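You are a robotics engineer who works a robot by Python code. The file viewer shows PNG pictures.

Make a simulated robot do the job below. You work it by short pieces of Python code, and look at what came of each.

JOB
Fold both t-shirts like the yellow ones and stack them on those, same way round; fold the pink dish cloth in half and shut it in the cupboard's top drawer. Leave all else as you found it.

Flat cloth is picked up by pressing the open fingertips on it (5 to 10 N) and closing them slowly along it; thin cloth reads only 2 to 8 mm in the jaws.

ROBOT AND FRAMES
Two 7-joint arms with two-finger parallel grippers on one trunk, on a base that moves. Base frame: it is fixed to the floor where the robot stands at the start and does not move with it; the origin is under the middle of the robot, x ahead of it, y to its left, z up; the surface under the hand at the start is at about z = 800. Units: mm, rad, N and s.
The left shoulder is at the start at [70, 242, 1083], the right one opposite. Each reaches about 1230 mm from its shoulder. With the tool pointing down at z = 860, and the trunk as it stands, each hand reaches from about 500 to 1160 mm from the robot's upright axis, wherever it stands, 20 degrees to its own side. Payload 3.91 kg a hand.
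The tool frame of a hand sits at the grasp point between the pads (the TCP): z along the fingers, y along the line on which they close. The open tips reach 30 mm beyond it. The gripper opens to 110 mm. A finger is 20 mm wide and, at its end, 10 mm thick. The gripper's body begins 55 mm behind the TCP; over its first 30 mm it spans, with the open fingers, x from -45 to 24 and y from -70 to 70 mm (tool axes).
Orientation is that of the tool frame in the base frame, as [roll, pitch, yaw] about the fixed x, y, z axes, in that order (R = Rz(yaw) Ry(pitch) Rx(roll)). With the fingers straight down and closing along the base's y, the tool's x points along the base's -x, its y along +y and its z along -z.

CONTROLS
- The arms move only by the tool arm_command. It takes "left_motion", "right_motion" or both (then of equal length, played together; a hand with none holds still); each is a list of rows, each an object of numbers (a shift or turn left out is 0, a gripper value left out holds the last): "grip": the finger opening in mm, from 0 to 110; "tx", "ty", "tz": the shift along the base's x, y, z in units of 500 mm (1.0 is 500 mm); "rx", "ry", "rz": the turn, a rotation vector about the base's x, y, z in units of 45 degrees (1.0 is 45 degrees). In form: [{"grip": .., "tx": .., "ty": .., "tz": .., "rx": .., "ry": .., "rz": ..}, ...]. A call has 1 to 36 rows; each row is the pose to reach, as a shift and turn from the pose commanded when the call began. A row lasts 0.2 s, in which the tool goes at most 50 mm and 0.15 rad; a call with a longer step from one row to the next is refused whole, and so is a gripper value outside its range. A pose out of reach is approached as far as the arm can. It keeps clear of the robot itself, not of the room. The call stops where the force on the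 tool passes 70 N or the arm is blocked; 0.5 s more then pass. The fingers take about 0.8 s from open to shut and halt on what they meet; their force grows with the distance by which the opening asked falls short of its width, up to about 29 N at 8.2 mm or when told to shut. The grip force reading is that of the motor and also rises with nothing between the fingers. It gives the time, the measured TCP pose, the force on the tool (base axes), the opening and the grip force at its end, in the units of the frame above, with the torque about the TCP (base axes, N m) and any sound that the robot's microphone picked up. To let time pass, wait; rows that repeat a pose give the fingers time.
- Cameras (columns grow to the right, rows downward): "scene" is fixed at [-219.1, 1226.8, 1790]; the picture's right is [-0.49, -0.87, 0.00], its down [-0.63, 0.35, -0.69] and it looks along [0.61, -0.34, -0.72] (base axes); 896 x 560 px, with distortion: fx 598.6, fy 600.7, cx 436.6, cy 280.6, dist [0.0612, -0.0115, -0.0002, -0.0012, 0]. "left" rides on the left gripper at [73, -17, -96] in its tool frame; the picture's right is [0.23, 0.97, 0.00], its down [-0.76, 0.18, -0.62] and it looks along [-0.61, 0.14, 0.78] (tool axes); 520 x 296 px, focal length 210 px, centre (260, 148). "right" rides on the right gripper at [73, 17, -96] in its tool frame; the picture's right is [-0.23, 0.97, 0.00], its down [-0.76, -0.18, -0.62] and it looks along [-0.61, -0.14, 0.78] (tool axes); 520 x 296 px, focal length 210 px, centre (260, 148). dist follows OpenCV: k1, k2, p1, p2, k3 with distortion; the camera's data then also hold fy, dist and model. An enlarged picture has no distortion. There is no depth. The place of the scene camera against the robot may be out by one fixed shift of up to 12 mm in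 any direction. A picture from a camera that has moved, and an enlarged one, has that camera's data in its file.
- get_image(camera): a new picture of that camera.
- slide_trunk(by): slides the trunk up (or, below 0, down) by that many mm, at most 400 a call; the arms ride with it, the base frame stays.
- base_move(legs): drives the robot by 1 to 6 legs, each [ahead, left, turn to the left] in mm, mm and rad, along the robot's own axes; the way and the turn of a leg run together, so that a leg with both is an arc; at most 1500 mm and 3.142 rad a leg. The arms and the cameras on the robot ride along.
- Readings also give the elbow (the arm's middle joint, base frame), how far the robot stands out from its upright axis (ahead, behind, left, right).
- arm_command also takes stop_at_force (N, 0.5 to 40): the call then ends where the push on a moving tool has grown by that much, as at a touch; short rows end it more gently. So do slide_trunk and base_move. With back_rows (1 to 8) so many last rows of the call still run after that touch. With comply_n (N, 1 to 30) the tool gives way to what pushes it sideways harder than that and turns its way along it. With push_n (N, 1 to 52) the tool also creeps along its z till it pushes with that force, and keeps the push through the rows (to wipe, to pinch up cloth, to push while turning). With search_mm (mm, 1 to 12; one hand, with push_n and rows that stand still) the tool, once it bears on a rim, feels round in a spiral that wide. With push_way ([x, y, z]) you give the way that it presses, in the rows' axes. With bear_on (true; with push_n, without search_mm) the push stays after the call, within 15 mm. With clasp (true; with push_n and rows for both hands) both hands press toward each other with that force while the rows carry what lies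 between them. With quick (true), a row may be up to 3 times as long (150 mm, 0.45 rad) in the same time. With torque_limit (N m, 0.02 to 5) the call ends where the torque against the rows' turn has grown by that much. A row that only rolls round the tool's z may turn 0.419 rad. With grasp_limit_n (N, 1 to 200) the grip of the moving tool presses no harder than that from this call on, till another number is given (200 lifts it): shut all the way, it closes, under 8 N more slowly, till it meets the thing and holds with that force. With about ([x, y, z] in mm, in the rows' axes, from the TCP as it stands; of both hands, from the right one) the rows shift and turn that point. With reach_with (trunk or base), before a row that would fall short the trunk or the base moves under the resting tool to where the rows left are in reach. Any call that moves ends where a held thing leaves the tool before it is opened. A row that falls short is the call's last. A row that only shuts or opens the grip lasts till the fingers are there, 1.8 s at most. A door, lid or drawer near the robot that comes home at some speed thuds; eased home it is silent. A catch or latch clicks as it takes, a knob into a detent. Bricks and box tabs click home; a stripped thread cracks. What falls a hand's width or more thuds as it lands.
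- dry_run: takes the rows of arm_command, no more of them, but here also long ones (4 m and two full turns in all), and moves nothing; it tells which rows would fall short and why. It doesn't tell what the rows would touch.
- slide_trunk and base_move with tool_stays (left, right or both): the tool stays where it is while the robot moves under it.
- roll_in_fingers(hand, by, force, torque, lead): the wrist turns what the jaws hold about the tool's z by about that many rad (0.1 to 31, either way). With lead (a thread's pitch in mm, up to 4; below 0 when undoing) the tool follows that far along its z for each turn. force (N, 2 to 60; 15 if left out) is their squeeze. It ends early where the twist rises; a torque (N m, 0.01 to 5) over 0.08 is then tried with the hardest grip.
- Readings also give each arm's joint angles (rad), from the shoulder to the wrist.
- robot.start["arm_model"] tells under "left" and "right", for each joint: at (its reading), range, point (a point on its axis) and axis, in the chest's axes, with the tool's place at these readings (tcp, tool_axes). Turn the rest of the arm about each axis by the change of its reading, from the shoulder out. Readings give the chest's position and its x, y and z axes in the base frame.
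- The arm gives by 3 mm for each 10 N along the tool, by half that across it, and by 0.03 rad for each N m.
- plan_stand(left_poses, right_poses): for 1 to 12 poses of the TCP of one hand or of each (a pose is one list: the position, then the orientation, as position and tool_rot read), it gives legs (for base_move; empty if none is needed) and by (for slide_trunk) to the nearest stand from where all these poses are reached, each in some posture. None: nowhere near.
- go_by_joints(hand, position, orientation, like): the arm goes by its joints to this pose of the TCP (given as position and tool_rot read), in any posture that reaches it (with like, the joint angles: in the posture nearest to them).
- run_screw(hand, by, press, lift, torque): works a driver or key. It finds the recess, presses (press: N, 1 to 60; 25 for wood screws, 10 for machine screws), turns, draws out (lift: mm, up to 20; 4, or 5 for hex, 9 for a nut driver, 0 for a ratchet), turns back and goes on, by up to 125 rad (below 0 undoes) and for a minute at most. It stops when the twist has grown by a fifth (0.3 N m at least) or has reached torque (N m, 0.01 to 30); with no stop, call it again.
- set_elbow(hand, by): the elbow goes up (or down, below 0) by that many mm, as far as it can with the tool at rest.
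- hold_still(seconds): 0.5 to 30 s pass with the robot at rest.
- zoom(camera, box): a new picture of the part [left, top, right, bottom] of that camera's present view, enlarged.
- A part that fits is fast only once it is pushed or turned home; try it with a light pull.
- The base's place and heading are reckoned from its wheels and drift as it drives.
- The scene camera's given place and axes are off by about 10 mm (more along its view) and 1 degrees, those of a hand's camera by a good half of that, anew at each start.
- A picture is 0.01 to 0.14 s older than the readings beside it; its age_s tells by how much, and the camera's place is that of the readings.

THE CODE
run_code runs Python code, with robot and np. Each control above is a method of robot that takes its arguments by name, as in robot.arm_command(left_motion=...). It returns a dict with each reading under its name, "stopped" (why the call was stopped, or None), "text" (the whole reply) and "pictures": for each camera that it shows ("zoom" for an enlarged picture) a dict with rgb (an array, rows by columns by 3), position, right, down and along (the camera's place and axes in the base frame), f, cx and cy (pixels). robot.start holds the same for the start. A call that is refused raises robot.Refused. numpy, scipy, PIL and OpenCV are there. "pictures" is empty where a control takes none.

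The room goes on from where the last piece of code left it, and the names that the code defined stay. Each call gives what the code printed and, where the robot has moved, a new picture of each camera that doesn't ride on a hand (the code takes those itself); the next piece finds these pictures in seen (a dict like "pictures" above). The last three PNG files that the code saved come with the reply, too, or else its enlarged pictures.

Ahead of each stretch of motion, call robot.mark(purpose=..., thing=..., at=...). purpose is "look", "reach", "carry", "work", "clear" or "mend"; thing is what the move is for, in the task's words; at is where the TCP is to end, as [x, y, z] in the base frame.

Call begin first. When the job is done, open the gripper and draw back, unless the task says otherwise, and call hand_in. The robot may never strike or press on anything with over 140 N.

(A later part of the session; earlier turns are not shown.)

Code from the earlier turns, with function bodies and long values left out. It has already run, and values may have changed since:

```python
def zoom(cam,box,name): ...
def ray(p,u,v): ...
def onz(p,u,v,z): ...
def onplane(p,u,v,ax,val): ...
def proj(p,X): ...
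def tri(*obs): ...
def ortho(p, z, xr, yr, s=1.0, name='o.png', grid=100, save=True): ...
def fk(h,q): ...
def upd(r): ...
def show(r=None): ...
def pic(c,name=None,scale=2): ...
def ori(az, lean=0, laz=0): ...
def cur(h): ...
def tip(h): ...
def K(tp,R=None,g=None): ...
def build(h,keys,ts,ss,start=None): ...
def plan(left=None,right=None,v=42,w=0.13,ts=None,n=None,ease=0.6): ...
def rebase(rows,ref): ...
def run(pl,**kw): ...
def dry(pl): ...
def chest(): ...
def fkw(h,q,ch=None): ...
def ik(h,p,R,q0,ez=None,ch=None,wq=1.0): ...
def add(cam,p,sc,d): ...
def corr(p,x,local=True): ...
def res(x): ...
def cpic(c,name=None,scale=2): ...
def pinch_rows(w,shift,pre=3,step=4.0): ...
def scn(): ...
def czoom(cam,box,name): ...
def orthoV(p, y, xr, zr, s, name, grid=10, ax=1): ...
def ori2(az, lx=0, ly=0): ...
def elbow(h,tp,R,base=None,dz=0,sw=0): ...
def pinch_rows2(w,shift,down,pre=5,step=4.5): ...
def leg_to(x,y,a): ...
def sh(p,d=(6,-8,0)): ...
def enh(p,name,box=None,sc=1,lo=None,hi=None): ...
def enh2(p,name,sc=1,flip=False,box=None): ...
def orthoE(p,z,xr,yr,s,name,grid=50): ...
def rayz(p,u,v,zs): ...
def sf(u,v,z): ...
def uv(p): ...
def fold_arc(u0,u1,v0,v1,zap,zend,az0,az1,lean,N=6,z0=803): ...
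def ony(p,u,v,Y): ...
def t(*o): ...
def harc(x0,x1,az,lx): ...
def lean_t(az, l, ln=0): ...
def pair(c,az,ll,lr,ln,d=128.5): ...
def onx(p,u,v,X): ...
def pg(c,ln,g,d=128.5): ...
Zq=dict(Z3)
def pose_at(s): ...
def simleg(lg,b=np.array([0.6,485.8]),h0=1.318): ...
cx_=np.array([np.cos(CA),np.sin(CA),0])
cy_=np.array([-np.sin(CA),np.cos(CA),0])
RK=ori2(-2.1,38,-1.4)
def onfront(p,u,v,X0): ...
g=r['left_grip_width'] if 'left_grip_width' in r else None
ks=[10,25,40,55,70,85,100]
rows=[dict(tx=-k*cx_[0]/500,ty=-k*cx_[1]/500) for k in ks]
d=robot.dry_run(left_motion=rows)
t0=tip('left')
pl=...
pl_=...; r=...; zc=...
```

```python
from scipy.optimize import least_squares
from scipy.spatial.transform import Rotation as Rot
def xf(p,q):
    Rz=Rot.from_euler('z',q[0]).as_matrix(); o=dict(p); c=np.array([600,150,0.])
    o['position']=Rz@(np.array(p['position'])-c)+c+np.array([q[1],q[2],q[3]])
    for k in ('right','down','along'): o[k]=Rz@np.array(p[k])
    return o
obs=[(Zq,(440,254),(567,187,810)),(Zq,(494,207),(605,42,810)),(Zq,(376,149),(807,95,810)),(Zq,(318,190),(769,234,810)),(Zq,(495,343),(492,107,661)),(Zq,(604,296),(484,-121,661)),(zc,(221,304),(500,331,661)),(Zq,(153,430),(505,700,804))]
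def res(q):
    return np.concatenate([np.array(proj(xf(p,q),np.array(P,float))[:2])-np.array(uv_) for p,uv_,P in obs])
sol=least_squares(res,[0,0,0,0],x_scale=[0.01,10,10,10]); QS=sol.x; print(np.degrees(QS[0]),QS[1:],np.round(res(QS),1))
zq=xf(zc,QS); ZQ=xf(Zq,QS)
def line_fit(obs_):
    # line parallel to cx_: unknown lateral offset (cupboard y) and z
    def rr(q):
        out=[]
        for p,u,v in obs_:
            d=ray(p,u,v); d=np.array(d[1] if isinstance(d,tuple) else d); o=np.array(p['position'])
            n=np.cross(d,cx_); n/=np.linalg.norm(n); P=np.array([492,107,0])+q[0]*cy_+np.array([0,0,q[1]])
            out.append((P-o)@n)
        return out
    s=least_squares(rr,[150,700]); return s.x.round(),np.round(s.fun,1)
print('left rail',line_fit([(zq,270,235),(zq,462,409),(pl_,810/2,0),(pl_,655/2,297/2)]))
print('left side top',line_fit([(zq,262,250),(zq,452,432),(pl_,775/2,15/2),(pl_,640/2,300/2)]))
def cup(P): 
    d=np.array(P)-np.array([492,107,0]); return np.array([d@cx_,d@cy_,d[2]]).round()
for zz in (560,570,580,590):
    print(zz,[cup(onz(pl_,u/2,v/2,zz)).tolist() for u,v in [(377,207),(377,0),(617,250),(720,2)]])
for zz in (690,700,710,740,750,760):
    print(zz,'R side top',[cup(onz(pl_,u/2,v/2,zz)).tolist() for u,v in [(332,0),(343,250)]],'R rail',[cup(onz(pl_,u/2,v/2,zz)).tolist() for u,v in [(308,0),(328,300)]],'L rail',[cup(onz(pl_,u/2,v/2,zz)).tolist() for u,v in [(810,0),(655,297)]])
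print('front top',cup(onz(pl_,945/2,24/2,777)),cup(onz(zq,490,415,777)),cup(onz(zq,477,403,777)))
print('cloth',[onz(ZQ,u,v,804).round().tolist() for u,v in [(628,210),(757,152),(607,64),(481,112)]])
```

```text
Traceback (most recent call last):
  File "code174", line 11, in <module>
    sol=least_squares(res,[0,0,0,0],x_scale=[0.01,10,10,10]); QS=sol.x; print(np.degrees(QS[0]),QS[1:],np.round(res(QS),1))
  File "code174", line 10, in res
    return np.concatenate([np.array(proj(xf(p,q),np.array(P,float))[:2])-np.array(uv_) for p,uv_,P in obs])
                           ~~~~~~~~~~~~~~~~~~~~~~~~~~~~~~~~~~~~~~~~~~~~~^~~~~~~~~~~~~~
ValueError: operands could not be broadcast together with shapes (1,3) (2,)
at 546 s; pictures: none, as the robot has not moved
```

```python
def res(q):
    return np.concatenate([np.array(proj(xf(p,q),np.array(P,float))).ravel()[:2]-np.array(uv_) for p,uv_,P in obs])
sol=least_squares(res,[0,0,0,0],x_scale=[0.01,10,10,10]); QS=sol.x; print(np.degrees(QS[0]),QS[1:],np.round(res(QS),1))
zq=xf(zc,QS); ZQ=xf(Zq,QS)
def line_fit(obs_):
    def rr(q):
        out=[]
        for p,u,v in obs_:
            d=ray(p,u,v); d=np.array(d[1] if isinstance(d,tuple) else d); o=np.array(p['position'])
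            n=np.cross(d,cx_); n/=np.linalg.norm(n); P=np.array([492,107,0])+q[0]*cy_+np.array([0,0,q[1]])
            out.append((P-o)@n)
        return out
    s=least_squares(rr,[150,700]); return s.x.round(),np.round(s.fun,1)
print('left rail',line_fit([(zq,270,235),(zq,462,409),(pl_,810/2,0),(pl_,655/2,297/2)]))
print('left side top',line_fit([(zq,262,250),(zq,452,432),(pl_,775/2,15/2),(pl_,640/2,300/2)]))
def cup(P): 
    d=np.array(P)-np.array([492,107,0]); return np.array([d@cx_,d@cy_,d[2]]).round()
for zz in (560,570,580,590):
    print(zz,[cup(onz(pl_,u/2,v/2,zz)).tolist() for u,v in [(377,207),(377,0),(617,250),(720,2)]])
for zz in (690,700,710,740,750,760):
    print(zz,'R side top',[cup(onz(pl_,u/2,v/2,zz)).tolist() for u,v in [(332,0),(343,250)]],'R rail',[cup(onz(pl_,u/2,v/2,zz)).tolist() for u,v in [(308,0),(328,300)]],'L rail',[cup(onz(pl_,u/2,v/2,zz)).tolist() for u,v in [(810,0),(655,297)]])
print('front top',cup(onz(pl_,945/2,24/2,777)),cup(onz(zq,490,415,777)),cup(onz(zq,477,403,777)))
print('cloth',[onz(ZQ,u,v,804).round().tolist() for u,v in [(628,210),(757,152),(607,64),(481,112)]])
```

```text
-2.662646918325964 [ 12.8 -50.  -27.5] [ 0.5 -0.   1.9  0.1 -3.5  0.6 -0.1 -0.5 -1.6  2.   1.3 -0.7  0.4  0.5
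  0.7 -1.8]
left rail (array([156., 716.]), array([-0.4,  0.4, -1.5,  1.5]))
left side top (array([156., 686.]), array([-2.9,  2.9, -3.6,  3.6]))
560 [[9.0, -155.0, 560.0], [-210.0, -157.0, 560.0], [1.0, 162.0, 560.0], [-278.0, 158.0, 560.0]]
570 [[3.0, -152.0, 570.0], [-211.0, -154.0, 570.0], [-4.0, 158.0, 570.0], [-278.0, 155.0, 570.0]]
580 [[-3.0, -150.0, 580.0], [-212.0, -152.0, 580.0], [-10.0, 154.0, 580.0], [-278.0, 151.0, 580.0]]
590 [[-8.0, -147.0, 590.0], [-213.0, -149.0, 590.0], [-15.0, 150.0, 590.0], [-278.0, 147.0, 590.0]]
690 R side top [[-219.0, -152.0, 690.0], [-10.0, -153.0, 690.0]] R rail [[-215.0, -168.0, 690.0], [60.0, -171.0, 690.0]] L rail [[-290.0, 168.0, 690.0], [-24.0, 172.0, 690.0]]
700 R side top [[-220.0, -148.0, 700.0], [-18.0, -149.0, 700.0]] R rail [[-216.0, -164.0, 700.0], [50.0, -167.0, 700.0]] L rail [[-289.0, 163.0, 700.0], [-31.0, 166.0, 700.0]]
710 R side top [[-221.0, -145.0, 710.0], [-25.0, -146.0, 710.0]] R rail [[-218.0, -160.0, 710.0], [41.0, -163.0, 710.0]] L rail [[-289.0, 157.0, 710.0], [-38.0, 161.0, 710.0]]
740 R side top [[-225.0, -134.0, 740.0], [-47.0, -135.0, 740.0]] R rail [[-222.0, -148.0, 740.0], [13.0, -151.0, 740.0]] L rail [[-287.0, 141.0, 740.0], [-59.0, 144.0, 740.0]]
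750 R side top [[-227.0, -131.0, 750.0], [-54.0, -131.0, 750.0]] R rail [[-224.0, -144.0, 750.0], [4.0, -147.0, 750.0]] L rail [[-286.0, 135.0, 750.0], [-66.0, 138.0, 750.0]]
760 R side top [[-228.0, -127.0, 760.0], [-61.0, -127.0, 760.0]] R rail [[-225.0, -140.0, 760.0], [-5.0, -142.0, 760.0]] L rail [[-285.0, 130.0, 760.0], [-72.0, 133.0, 760.0]]
front top [-290.  196.  777.] [-298.  195.  777.] [-282.  195.  777.]
cloth [[508.0, -124.0, 804.0], [506.0, -416.0, 804.0], [806.0, -432.0, 804.0], [806.0, -135.0, 804.0]]
at 546 s; pictures: none, as the robot has not moved
```

```python
robot.mark(purpose="reach",thing="pink dish cloth",at=[655,-110,945])
pl=plan(left=[K([400,60,935],ori2(-25,0,0),38),K([540,-25,935],ori2(-60,0,-3),36),K([655,-105,915],ori2(-92,0,-5),36)],
        right=[K([710,-40,985],ori2(122,14,20),34),K([680,-270,950],ori2(103,5,8),36),K([657,-425,915],ori2(88,0,0),36)],v=44)
r=dry(pl)
if 'every row' in r['text']:
    r=run(pl); show()
    pl_=cpic('left','L'); pr_=cpic('right','R')
```

```text
dry 20 rows: every row is in reach
>> ["left joints allow a turn about the tool's z of: [2.618, -3.316]", "right joints allow a turn about the tool's z of: [4.538, -1.396]"]
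left [ 654.3 -103.2  944.2] [3.14, 0.08, 1.54] F [ 0.4 -0.1 -0.4] g 35.2 0.1 elb [475.0, 392.0, 1130.0] q [1.46, 0.22, -1.46, 1.23, 1.45, -1.52, -0.3]
right [ 656.3 -427.1  944.8] [-3.14, 0.0, -1.61] F [ 0.6 -0.3  0.2] g 35.3 0.1 elb [148.0, -404.0, 1219.0] q [1.66, 0.63, -1.86, 1.0, 1.76, -1.41, -1.5]
t 550.9 stopped None base [-193.3, 257.7, -0.3] chest [-184.1, 253.4, 1185.4]
at 551 s; pictures: scene, L.png, R.png
```

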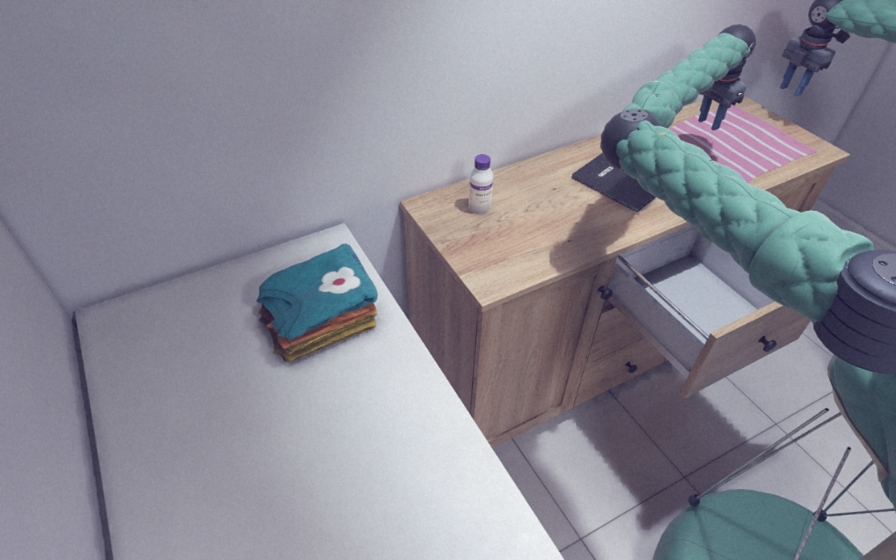

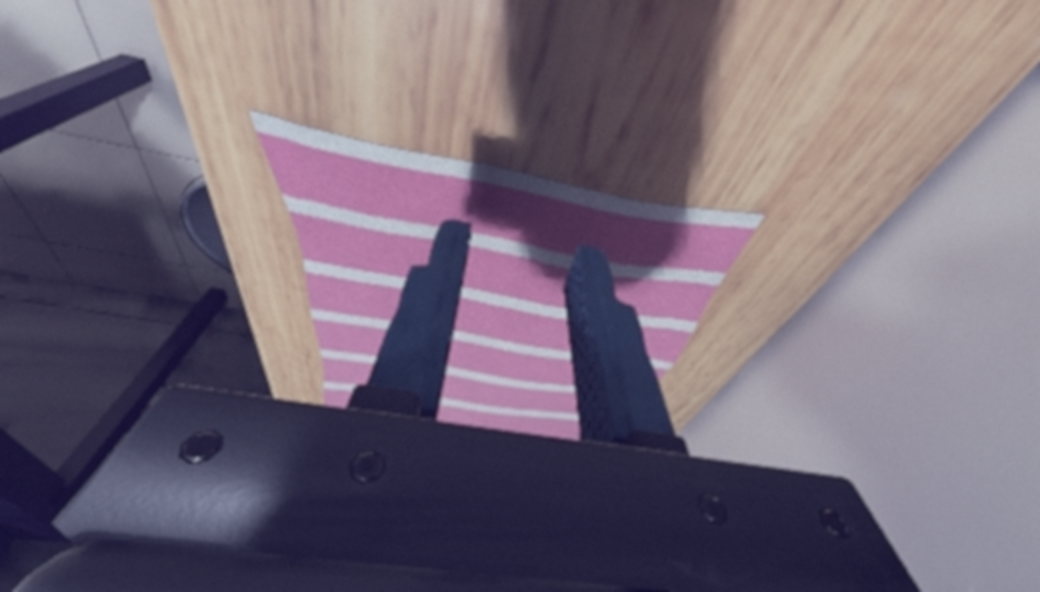

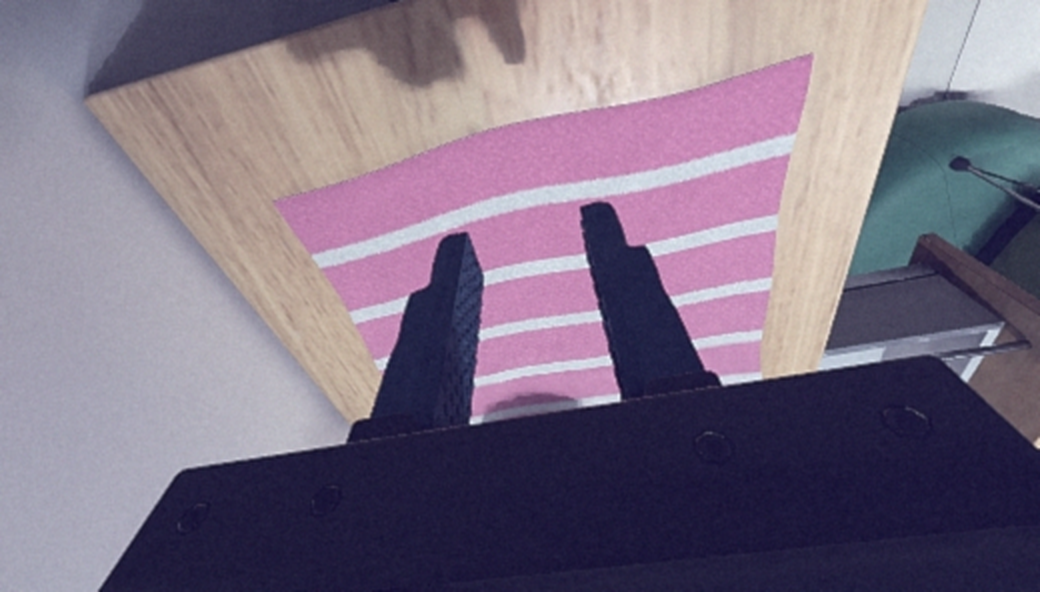

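```python
for nm,(u,v) in dict(foot1=(140,68),foot2=(217,295),disc=(182,215),disc2=(225,268),disc3=(200,178),leg1=(0,125),leg2=(60,480),top=(0,430),top2=(55,535)).items():
    print(nm,[onz(pl_,u/2,v/2,zz).round().tolist() for zz in (0,400,700)])
for P in [(163,-685,0),(163,-685,500),(163,-685,1000)]: print(P,np.round(proj(pl_,np.array(P,float)))*2)
cNL,cFL=onz(pl_,250/2,111/2,804),onz(pl_,765/2,214/2,804)
cNR,cFR=onz(pr_,813/2,54/2,804),onz(pr_,274/2,201/2,804)
print('corners',cNL.round(),cFL.round(),cNR.round(),cFR.round())
print('left edge',[onz(pl_,u/2,v/2,804).round().tolist() for u,v in [(380,145),(520,172),(640,203)]])
print('right edge',[onz(pr_,u/2,v/2,804).round().tolist() for u,v in [(400,162),(500,127),(660,98)]])
print('near edge',[onz(pl_,u/2,v/2,804).round().tolist() for u,v in [(283,196),(304,262),(320,350)]],[onz(pr_,u/2,v/2,804).round().tolist() for u,v in [(795,135),(778,215),(761,335)]])
print('far edge',[onz(pl_,u/2,v/2,804).round().tolist() for u,v in [(724,275),(697,323)]],[onz(pr_,u/2,v/2,804).round().tolist() for u,v in [(312,257),(350,312)]])
print('top edges',[onz(pl_,u/2,v/2,804).round().tolist() for u,v in [(150,0),(272,397)]],[onz(pr_,u/2,v/2,804).round().tolist() for u,v in [(925,0),(823,352),(85,100)]])
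zc=xf(czoom('scene',[590,190,830,400],'Zc'),QS)
z4=czoom('left',[0,0,150,296],'Z4'); enh2(z4,'Z4e',2)
```

```text
foot1 [[-185.0, -456.0, 0.0], [134.0, -287.0, 400.0], [373.0, -160.0, 700.0]]
foot2 [[-228.0, -1188.0, 0.0], [107.0, -736.0, 400.0], [359.0, -397.0, 700.0]]
disc [[-232.0, -862.0, 0.0], [105.0, -536.0, 400.0], [358.0, -291.0, 700.0]]
disc2 [[-165.0, -1052.0, 0.0], [146.0, -653.0, 400.0], [379.0, -353.0, 700.0]]
disc3 [[-140.0, -724.0, 0.0], [161.0, -451.0, 400.0], [387.0, -247.0, 700.0]]
leg1 [[-594.0, -668.0, 0.0], [-117.0, -417.0, 400.0], [241.0, -229.0, 700.0]]
leg2 [[-1662.0, -3065.0, 0.0], [-772.0, -1886.0, 400.0], [-104.0, -1002.0, 700.0]]
top [[-1628.0, -2446.0, 0.0], [-751.0, -1507.0, 400.0], [-93.0, -803.0, 700.0]]
top2 [[-2293.0, -4249.0, 0.0], [-1159.0, -2612.0, 400.0], [-308.0, -1385.0, 700.0]]
(163, -685, 0) [[ 314.  186. 2302.]]
(163, -685, 500) [[ 212.  316. 1572.]]
(163, -685, 1000) [[-68. 674. 844.]]
corners [ 506. -128.  804.] [ 810. -132.  804.] [ 509. -426.  804.] [ 811. -429.  804.]
left edge [[574.0, -133.0, 804.0], [655.0, -134.0, 804.0], [731.0, -140.0, 804.0]]
right edge [[728.0, -431.0, 804.0], [667.0, -434.0, 804.0], [583.0, -426.0, 804.0]]
near edge [[513.0, -179.0, 804.0], [518.0, -231.0, 804.0], [515.0, -331.0, 804.0]] [[513.0, -387.0, 804.0], [517.0, -338.0, 804.0], [519.0, -232.0, 804.0]]
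far edge [[811.0, -182.0, 804.0], [815.0, -232.0, 804.0]] [[811.0, -388.0, 804.0], [811.0, -338.0, 804.0]]
top edges [[473.0, -84.0, 804.0], [458.0, -418.0, 804.0]] [[463.0, -436.0, 804.0], [469.0, -198.0, 804.0], [870.0, -504.0, 804.0]]
at 551 s; pictures: Zc.png, Z4.png, Z4e.png
```

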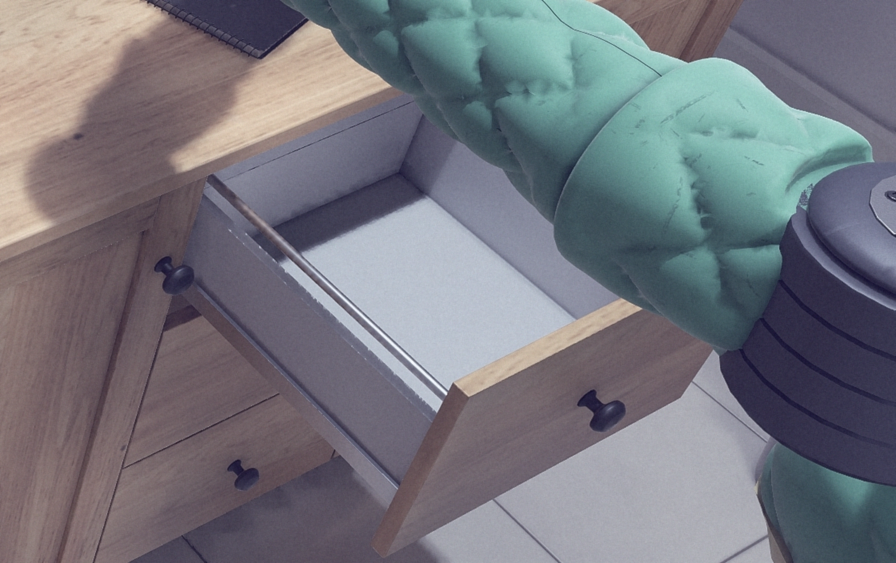

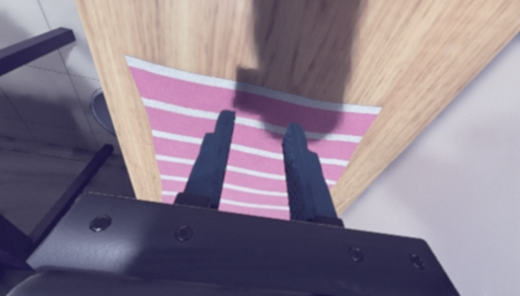

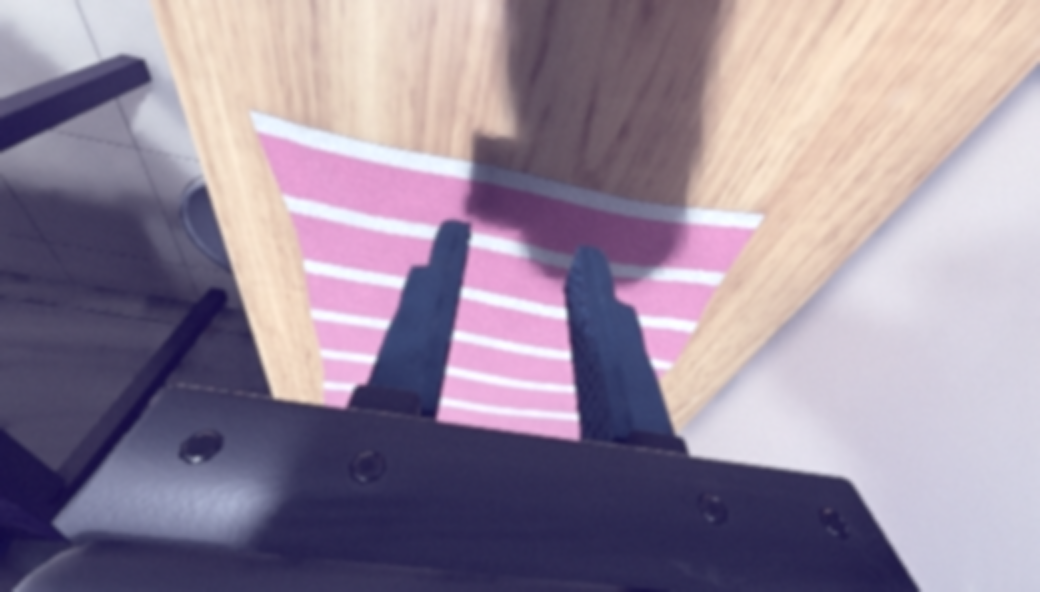

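```python
robot.mark(purpose="reach",thing="pink dish cloth",at=[658,-158,833])
pl=plan(left=[K([658,-152,850],ori2(-90.5,0,-1),36),K([658,-158,815],ori2(-90.5,0,0),36)],
        right=[K([660,-412,850],ori2(89.5,0,0),36),K([660,-409,815],ori2(89.5,0,0),36)],v=32)
r=dry(pl)
if 'every row' in r['text']:
    r=run(pl); show()
    r=robot.arm_command(left_motion=pinch_rows(36,[0,0],pre=7),right_motion=pinch_rows(36,[0,0],pre=7),push_n=7); upd(r); show()
    print(tip('left'),tip('right'))
    pl_=cpic('left','L'); pr_=cpic('right','R')
```

```text
dry 5 rows: every row is in reach
>> ["left joints allow a turn about the tool's z of: [2.618, -3.316]", "right joints allow a turn about the tool's z of: [4.538, -1.396]"]
left [ 659.3 -156.9  845. ] [3.14, 0.0, 1.56] F [ 0.6 -0.4 -0.5] g 35.2 0.0 elb [448.0, 308.0, 1088.0] q [1.38, 0.06, -1.52, 0.99, 1.38, -1.49, -0.35]
right [ 660.2 -408.7  844.6] [3.14, -0.0, -1.58] F [ 0.6 -0.4  0.1] g 35.3 0.1 elb [162.0, -392.0, 1168.0] q [1.55, 0.6, -1.86, 0.97, 1.72, -1.31, -1.5]
t 553.1 stopped None base [-193.3, 257.7, -0.298] chest [-184.1, 252.8, 1186.8]
left [ 658.7 -158.1  831.5] [3.14, -0.0, 1.56] F [ 0.7 -0.5  7.2] g 2.0 28.9 elb [445.0, 302.0, 1079.0] q [1.36, 0.04, -1.52, 0.96, 1.36, -1.48, -0.36]
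right [ 659.9 -408.6  831.4] [-3.14, -0.0, -1.58] F [-0.2  1.   5.2] g 2.0 29.0 elb [164.0, -390.0, 1158.0] q [1.53, 0.59, -1.84, 0.96, 1.71, -1.3, -1.51]
t 558.0 stopped None base [-193.3, 257.7, -0.3] chest [-185.9, 253.9, 1186.9]
[ 658.7 -158.   801.5] [ 660.1 -408.7  801.4]
at 558 s; pictures: scene, L.png, R.png
```

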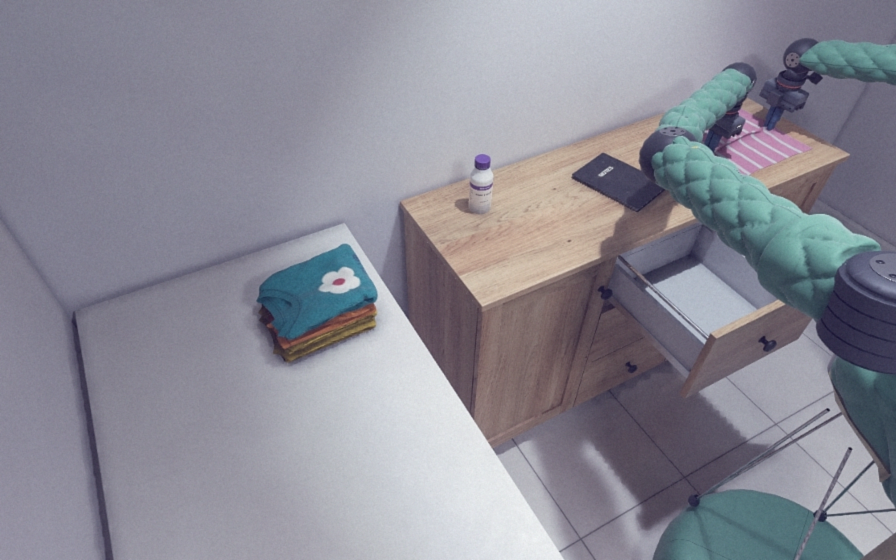

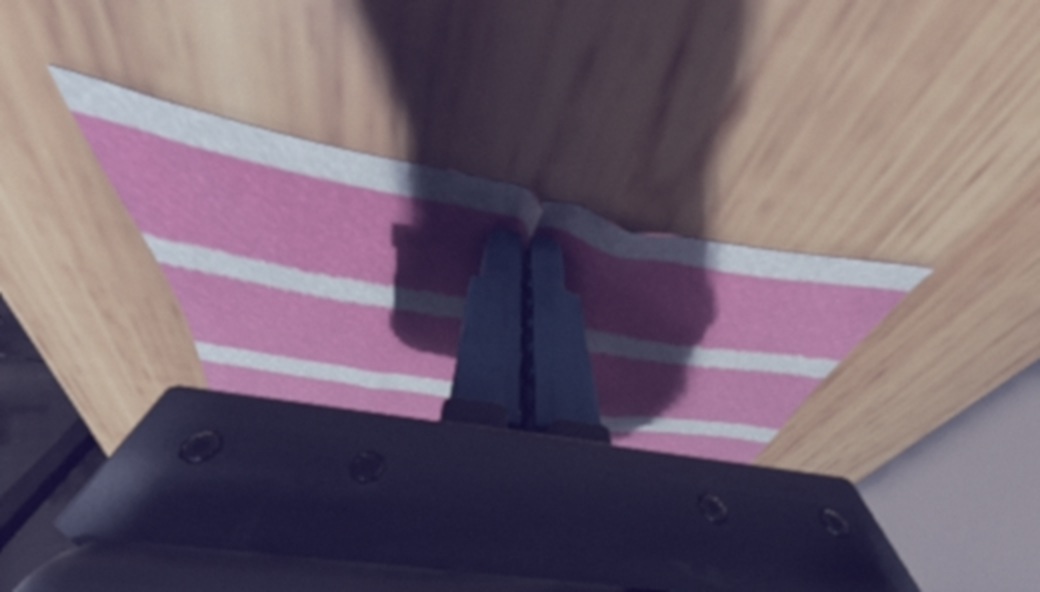

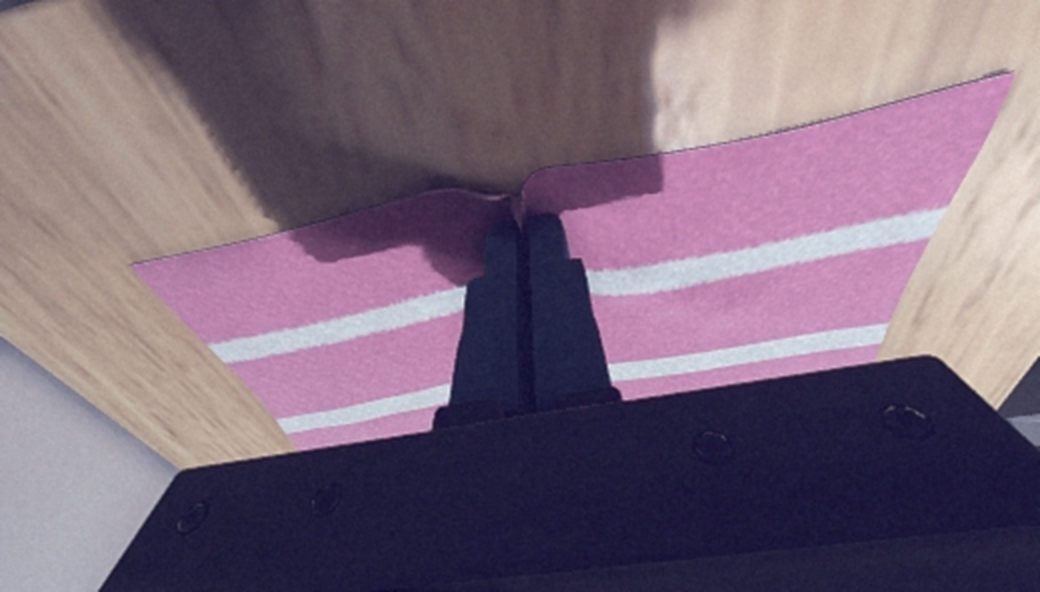

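```python
print([onz(pl_,u/2,v/2,802).round().tolist() for u,v in [(48,65),(933,269)]],[onz(pr_,u/2,v/2,802).round().tolist() for u,v in [(1015,72),(132,264)]])
def cw(xc,yc,z): return np.array([492,107,0])+xc*cx_+yc*cy_+np.array([0,0,z])
def cpair(c,ang,lx,lin,d=251,g=None):
    a=np.radians(ang); ex=np.array([np.cos(a),np.sin(a)]); ey=np.array([-np.sin(a),np.cos(a)])
    c=np.array(c,float); pL=c.copy(); pL[:2]+=ey*d/2; pR=c.copy(); pR[:2]-=ey*d/2
    vl=lx*ex+lin*ey; vr=lx*ex-lin*ey
    return K(pL,ori2(-90+ang,vl[0],vl[1]),g),K(pR,ori2(90+ang,vr[0],vr[1]),g)
robot.mark(purpose="work",thing="pink dish cloth, fold in half",at=[650,-150,1000])
W=[cpair((659,-283,880),0.3,0,0,251.5),cpair((648,-275,965),0,-2,1,252),cpair((540,-170,1000),-1,-6,3,252),cpair((400,30,985),-2,-9,5,252),cpair(cw(-160,2,925),-2.1,-10,6,252)]
pl=plan(left=[w[0] for w in W],right=[w[1] for w in W],v=30)
r=dry(pl)
if 'every row' in r['text']:
    r=run(pl); show()
    pl_=cpic('left','L'); pr_=cpic('right','R'); zc=xf(czoom('scene',[590,120,896,400],'Zc'),QS)
```

```text
[[521.0, -129.0, 802.0], [805.0, -137.0, 802.0]] [[524.0, -427.0, 802.0], [797.0, -433.0, 802.0]]
dry 36 rows: every row is in reach
>> ["left joints allow a turn about the tool's z of: [3.142, -2.793]", "right joints allow a turn about the tool's z of: [3.665, -2.618]"]
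left [341.5 238.6 950. ] [-2.97, -0.1, 1.54] F [ 0.4 -0.7 -0.5] g 2.0 29.3 elb [420.0, 718.0, 1122.0] q [1.4, 0.84, -1.48, 2.3, 1.64, -1.69, 0.18]
right [333.4  -7.2 952.7] [2.96, -0.11, -1.6] F [ 0.4 -0.3  0.1] g 2.0 29.2 elb [128.0, -414.0, 1263.0] q [1.77, 0.66, -1.88, 2.15, 1.72, -1.5, -0.39]
t 566.4 stopped None base [-193.3, 257.7, -0.298] chest [-186.7, 258.2, 1186.1]
at 566 s; pictures: scene, L.png, R.png, Zc.png
```

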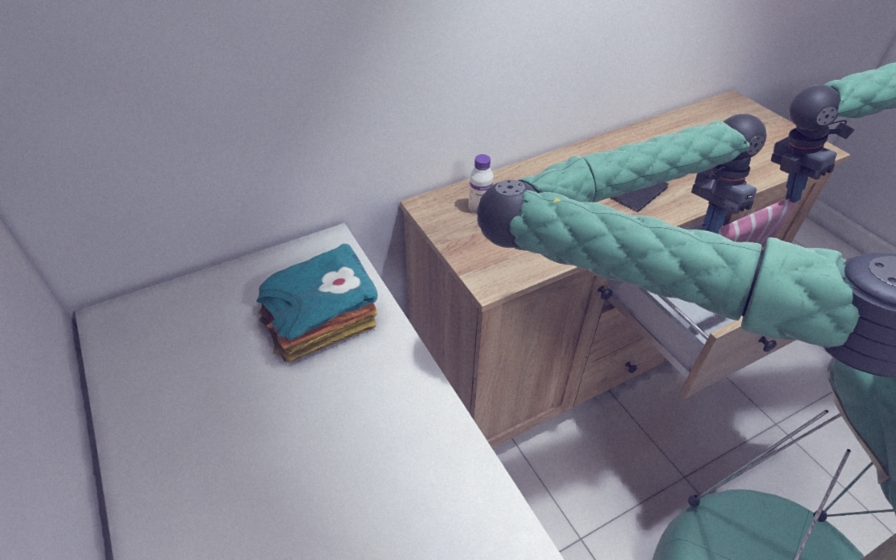

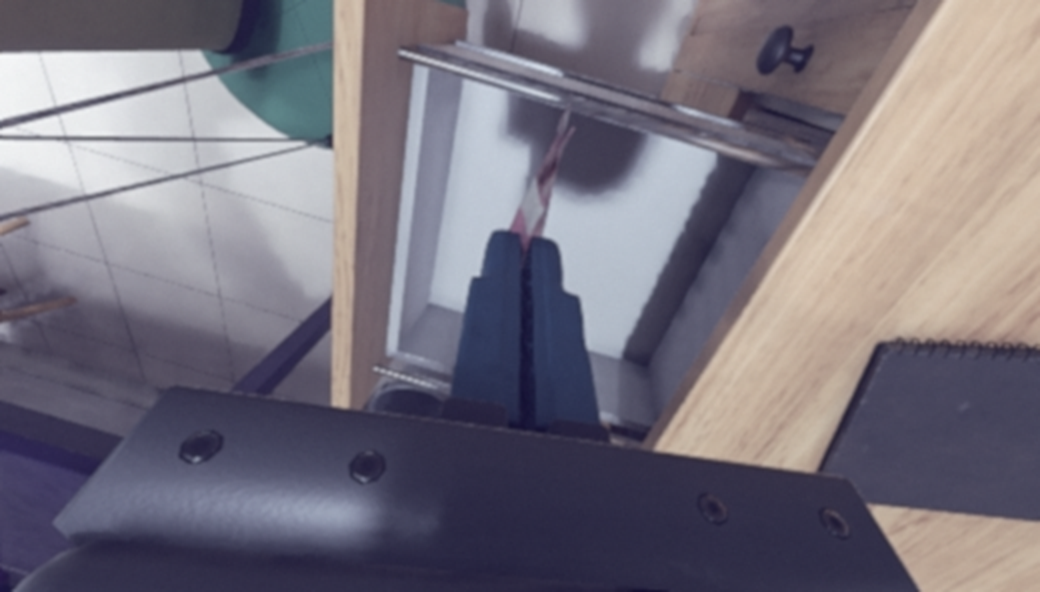

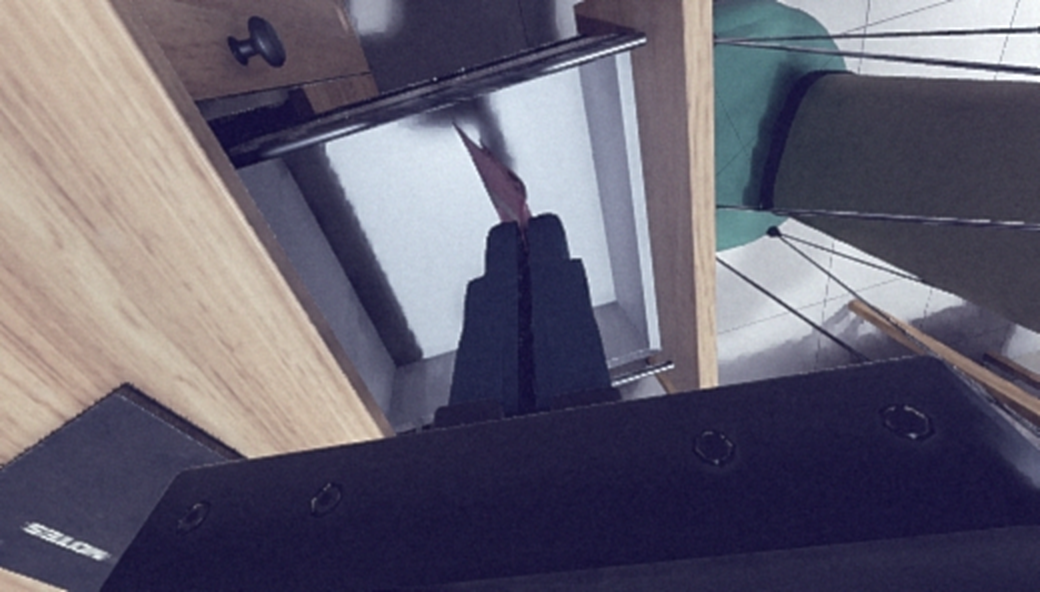

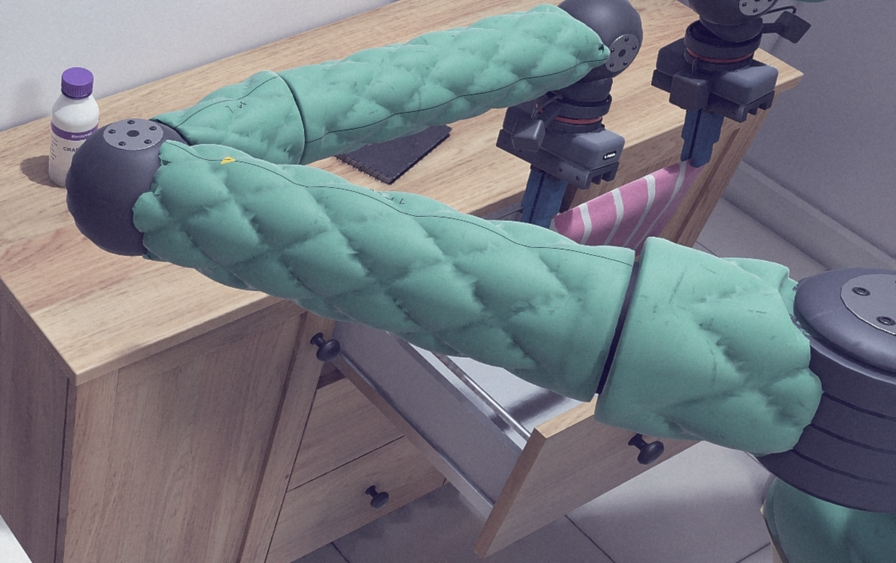

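```python
def tc(*o):
    p,e=tri(*o); return cup(p),e
print('L rail front',tc((pl_,400/2,53/2),(pr_,672/2,365/2)))
print('R rail front',tc((pl_,374/2,369/2),(pr_,645/2,39/2)))
zc2=xf(zq,[0,0,0,0])
for zz in (560,570,580,590):
    print(zz,'FR',cup(onz(pl_,428/2,303/2,zz)),'BR',cup(onz(pl_,647/2,365/2,zz)),'FL',cup(onz(pr_,616/2,301/2,zz)),'BL',cup(onz(pr_,396/2,367/2,zz)),'| front line',cup(onz(pl_,462/2,85/2,zz)),cup(onz(pr_,580/2,75/2,zz)),'back',cup(onz(pl_,752/2,170/2,zz)),cup(onz(pr_,283/2,160/2,zz)))
for zz in (680,690,700):
    print(zz,'inner front top',cup(onz(pl_,390/2,352/2,zz)),cup(onz(pl_,400/2,352/2,zz)),cup(onz(pr_,658/2,348/2,zz)),cup(onz(pr_,646/2,348/2,zz)))
print('front top',cup(onz(pl_,332/2,200/2,777)),cup(onz(pl_,356/2,200/2,777)),cup(onz(pr_,692/2,200/2,777)),cup(onz(pr_,716/2,200/2,777)))
print('top edge',cup(onz(pl_,800/2,232/2,804)),cup(onz(pr_,250/2,240/2,804)))
for zz in (780,790,800):
    print(zz,'cloth',cup(onz(pl_,568/2,110/2,zz)),cup(onz(pl_,575/2,127/2,zz)),cup(onz(pr_,454/2,122/2,zz)))
print(cup(tip('left')),cup(tip('right')),cup(pl_['position']),cup(pr_['position']))
```

```text
L rail front (array([-291.,  155.,  724.]), [0.4, 0.4])
R rail front (array([-291., -157.,  724.]), [0.9, 0.9])
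560 FR [-286. -169.  560.] BR [  44. -165.  560.] FL [-284.  168.  560.] BL [ 45. 167. 560.] | front line [-285.  125.  560.] [-284. -130.  560.] back [ 43. 124. 560.] [  46. -133.  560.]
570 FR [-283. -162.  570.] BR [  40. -157.  570.] FL [-282.  161.  570.] BL [ 41. 160. 570.] | front line [-283.  126.  570.] [-281. -131.  570.] back [ 39. 126. 570.] [  42. -134.  570.]
580 FR [-281. -155.  580.] BR [  36. -150.  580.] FL [-279.  154.  580.] BL [ 37. 153. 580.] | front line [-280.  127.  580.] [-279. -132.  580.] back [ 35. 127. 580.] [  38. -135.  580.]
590 FR [-278. -147.  590.] BR [  32. -143.  590.] FL [-276.  147.  590.] BL [ 33. 146. 590.] | front line [-278.  129.  590.] [-276. -133.  590.] back [ 31. 128. 590.] [  34. -136.  590.]
680 inner front top [-292. -168.  680.] [-279. -164.  680.] [-293.  166.  680.] [-279.  161.  680.]
690 inner front top [-288. -159.  690.] [-276. -154.  690.] [-289.  157.  690.] [-275.  152.  690.]
700 inner front top [-284. -149.  700.] [-273. -145.  700.] [-285.  148.  700.] [-272.  142.  700.]
front top [-312.   54.  777.] [-294.   59.  777.] [-293.  -51.  777.] [-311.  -46.  777.]
top edge [-13. 133. 804.] [ -11. -121.  804.]
780 cloth [-162.  157.  780.] [-155.  149.  780.] [-145. -148.  780.]
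790 cloth [-162.  159.  790.] [-155.  151.  790.] [-145. -149.  790.]
800 cloth [-162.  160.  800.] [-155.  152.  800.] [-145. -150.  800.]
[-160.  129.  921.] [-160. -123.  923.] [-157.  191. 1056.] [-151. -181. 1055.]
at 566 s; pictures: none, as the robot has not moved
```

```python
robot.mark(purpose="carry",thing="pink dish cloth into the top drawer",at=list(cw(-258,121,760).round()))
W=[cpair(cw(-190,-1,870),-2.1,-8,6,243),cpair(cw(-235,-1,790),-2.1,-6,6,242),cpair(cw(-260,-1,732),-2.1,-5,6,243)]
pl=plan(left=[w[0] for w in W],right=[w[1] for w in W],v=20)
r=dry(pl)
if 'every row' in r['text']:
    r=run(pl); show()
    pl_=cpic('left','L'); pr_=cpic('right','R'); zc=xf(czoom('scene',[590,160,860,400],'Zc'),QS)
    print(cup(tip('left')),cup(tip('right')))
```

```text
dry 15 rows: every row is in reach
>> ["left joints allow a turn about the tool's z of: [3.491, -2.793]", "right joints allow a turn about the tool's z of: [3.316, -2.967]"]
left [238.4 233.4 762. ] [-3.05, -0.11, 1.54] F [ 0.5 -0.6 -0.5] g 2.0 29.5 elb [405.0, 687.0, 1008.0] q [1.14, 0.75, -1.71, 2.37, 1.15, -1.57, 0.36]
right [228.3  -5.5 761.7] [3.05, -0.1, -1.61] F [ 0.6 -0.2  0.1] g 2.0 29.1 elb [116.0, -429.0, 1153.0] q [1.53, 0.7, -2.09, 2.29, 1.23, -1.3, -0.17]
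t 570.5 stopped None base [-193.3, 257.7, -0.298] chest [-187.9, 257.8, 1187.1]
[-261.  120.  732.] [-262. -125.  732.]
at 571 s; pictures: scene, L.png, R.png, Zc.png
```

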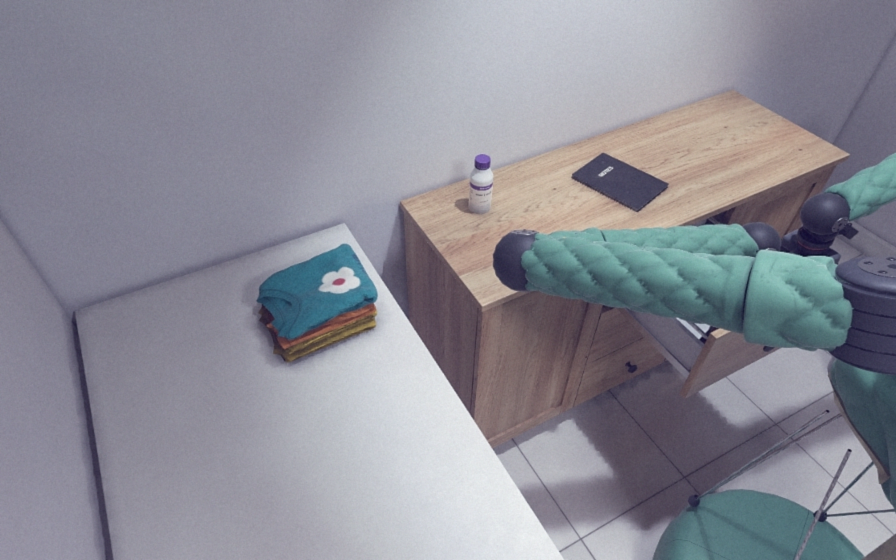

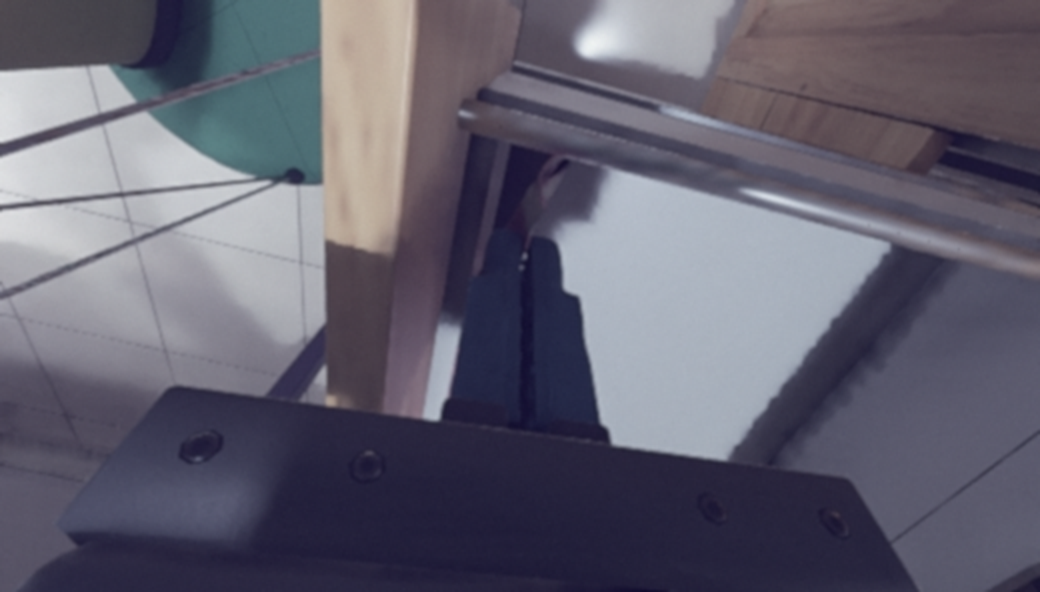

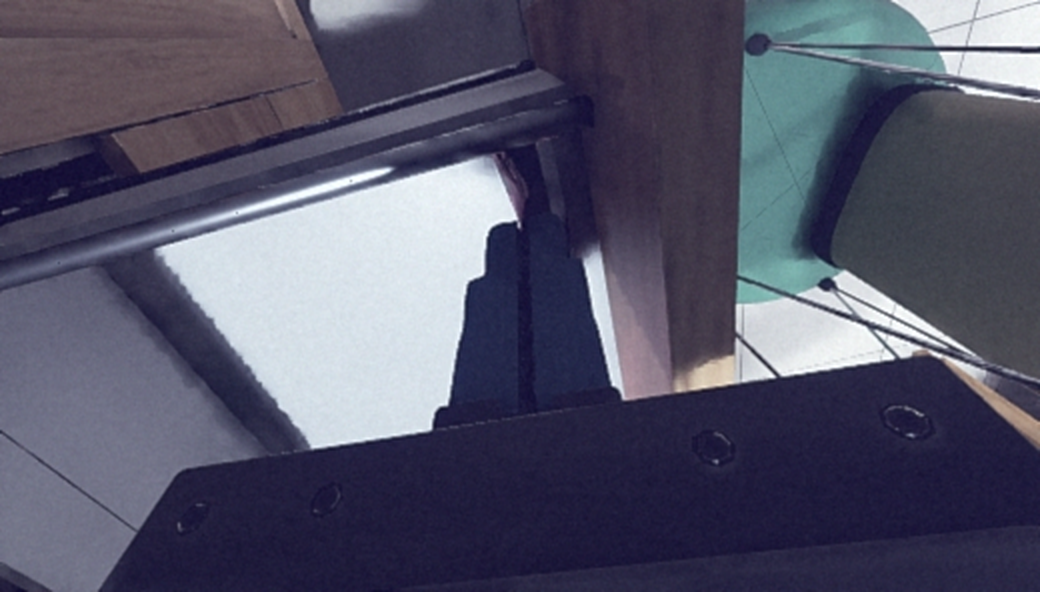

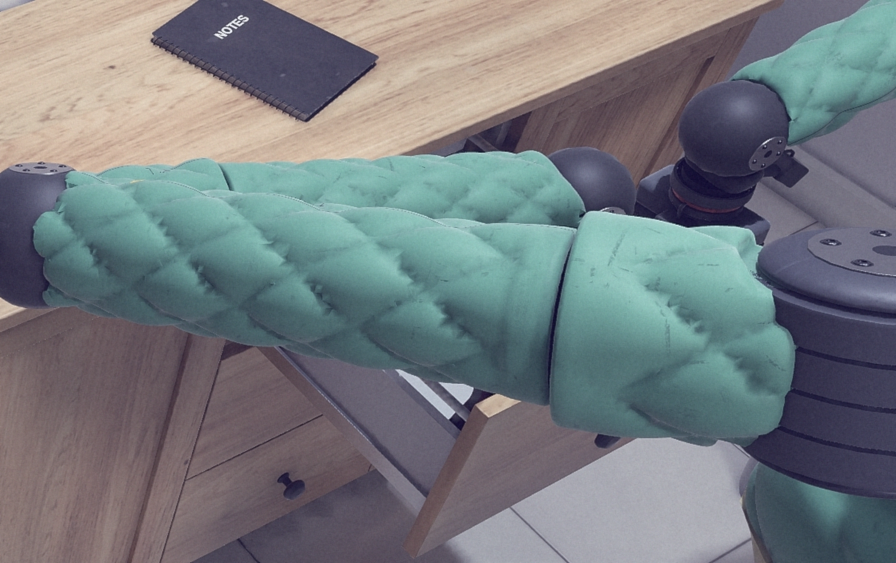

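```python
robot.mark(purpose="carry",thing="pink dish cloth into the top drawer",at=list(cw(-116,119,654).round()))
W=[cpair(cw(-256,0,713),-2.1,-5,6,244),cpair(cw(-228,0,697),-2.1,-5,6,245),cpair(cw(-189,0,669),-2.1,-5,6,246),cpair(cw(-151,0,643),-2.1,-5,6,247),cpair(cw(-118,0,625),-2.1,-5,6,247)]
pl=plan(left=[w[0] for w in W],right=[w[1] for w in W],v=14)
r=dry(pl)
if 'every row' in r['text']:
    r=run(pl); show()
    pl_=cpic('left','L'); pr_=cpic('right','R'); zc=xf(czoom('scene',[590,160,860,400],'Zc'),QS)
    print(cup(tip('left')),cup(tip('right')))
```

```text
dry 18 rows: every row is in reach
>> ["left joints allow a turn about the tool's z of: [3.142, -3.142]", "right joints allow a turn about the tool's z of: [3.491, -2.618]"]
left [381.4 231.7 654.5] [-3.06, -0.1, 1.53] F [ 0.4 -0.3 -0.7] g 2.0 28.8 elb [400.0, 692.0, 999.0] q [1.12, 0.76, -1.74, 2.02, 1.14, -1.4, 0.04]
right [372.4  -8.5 654.2] [3.05, -0.11, -1.6] F [ 0.5 -0.4  0.2] g 2.0 29.4 elb [176.0, -369.0, 1098.0] q [1.43, 0.54, -2.07, 1.88, 1.28, -1.2, -0.39]
t 574.5 stopped None base [-193.3, 257.7, -0.298] chest [-186.2, 258.3, 1184.8]
[-118.  124.  625.] [-118. -123.  624.]
at 575 s; pictures: scene, L.png, R.png, Zc.png
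```

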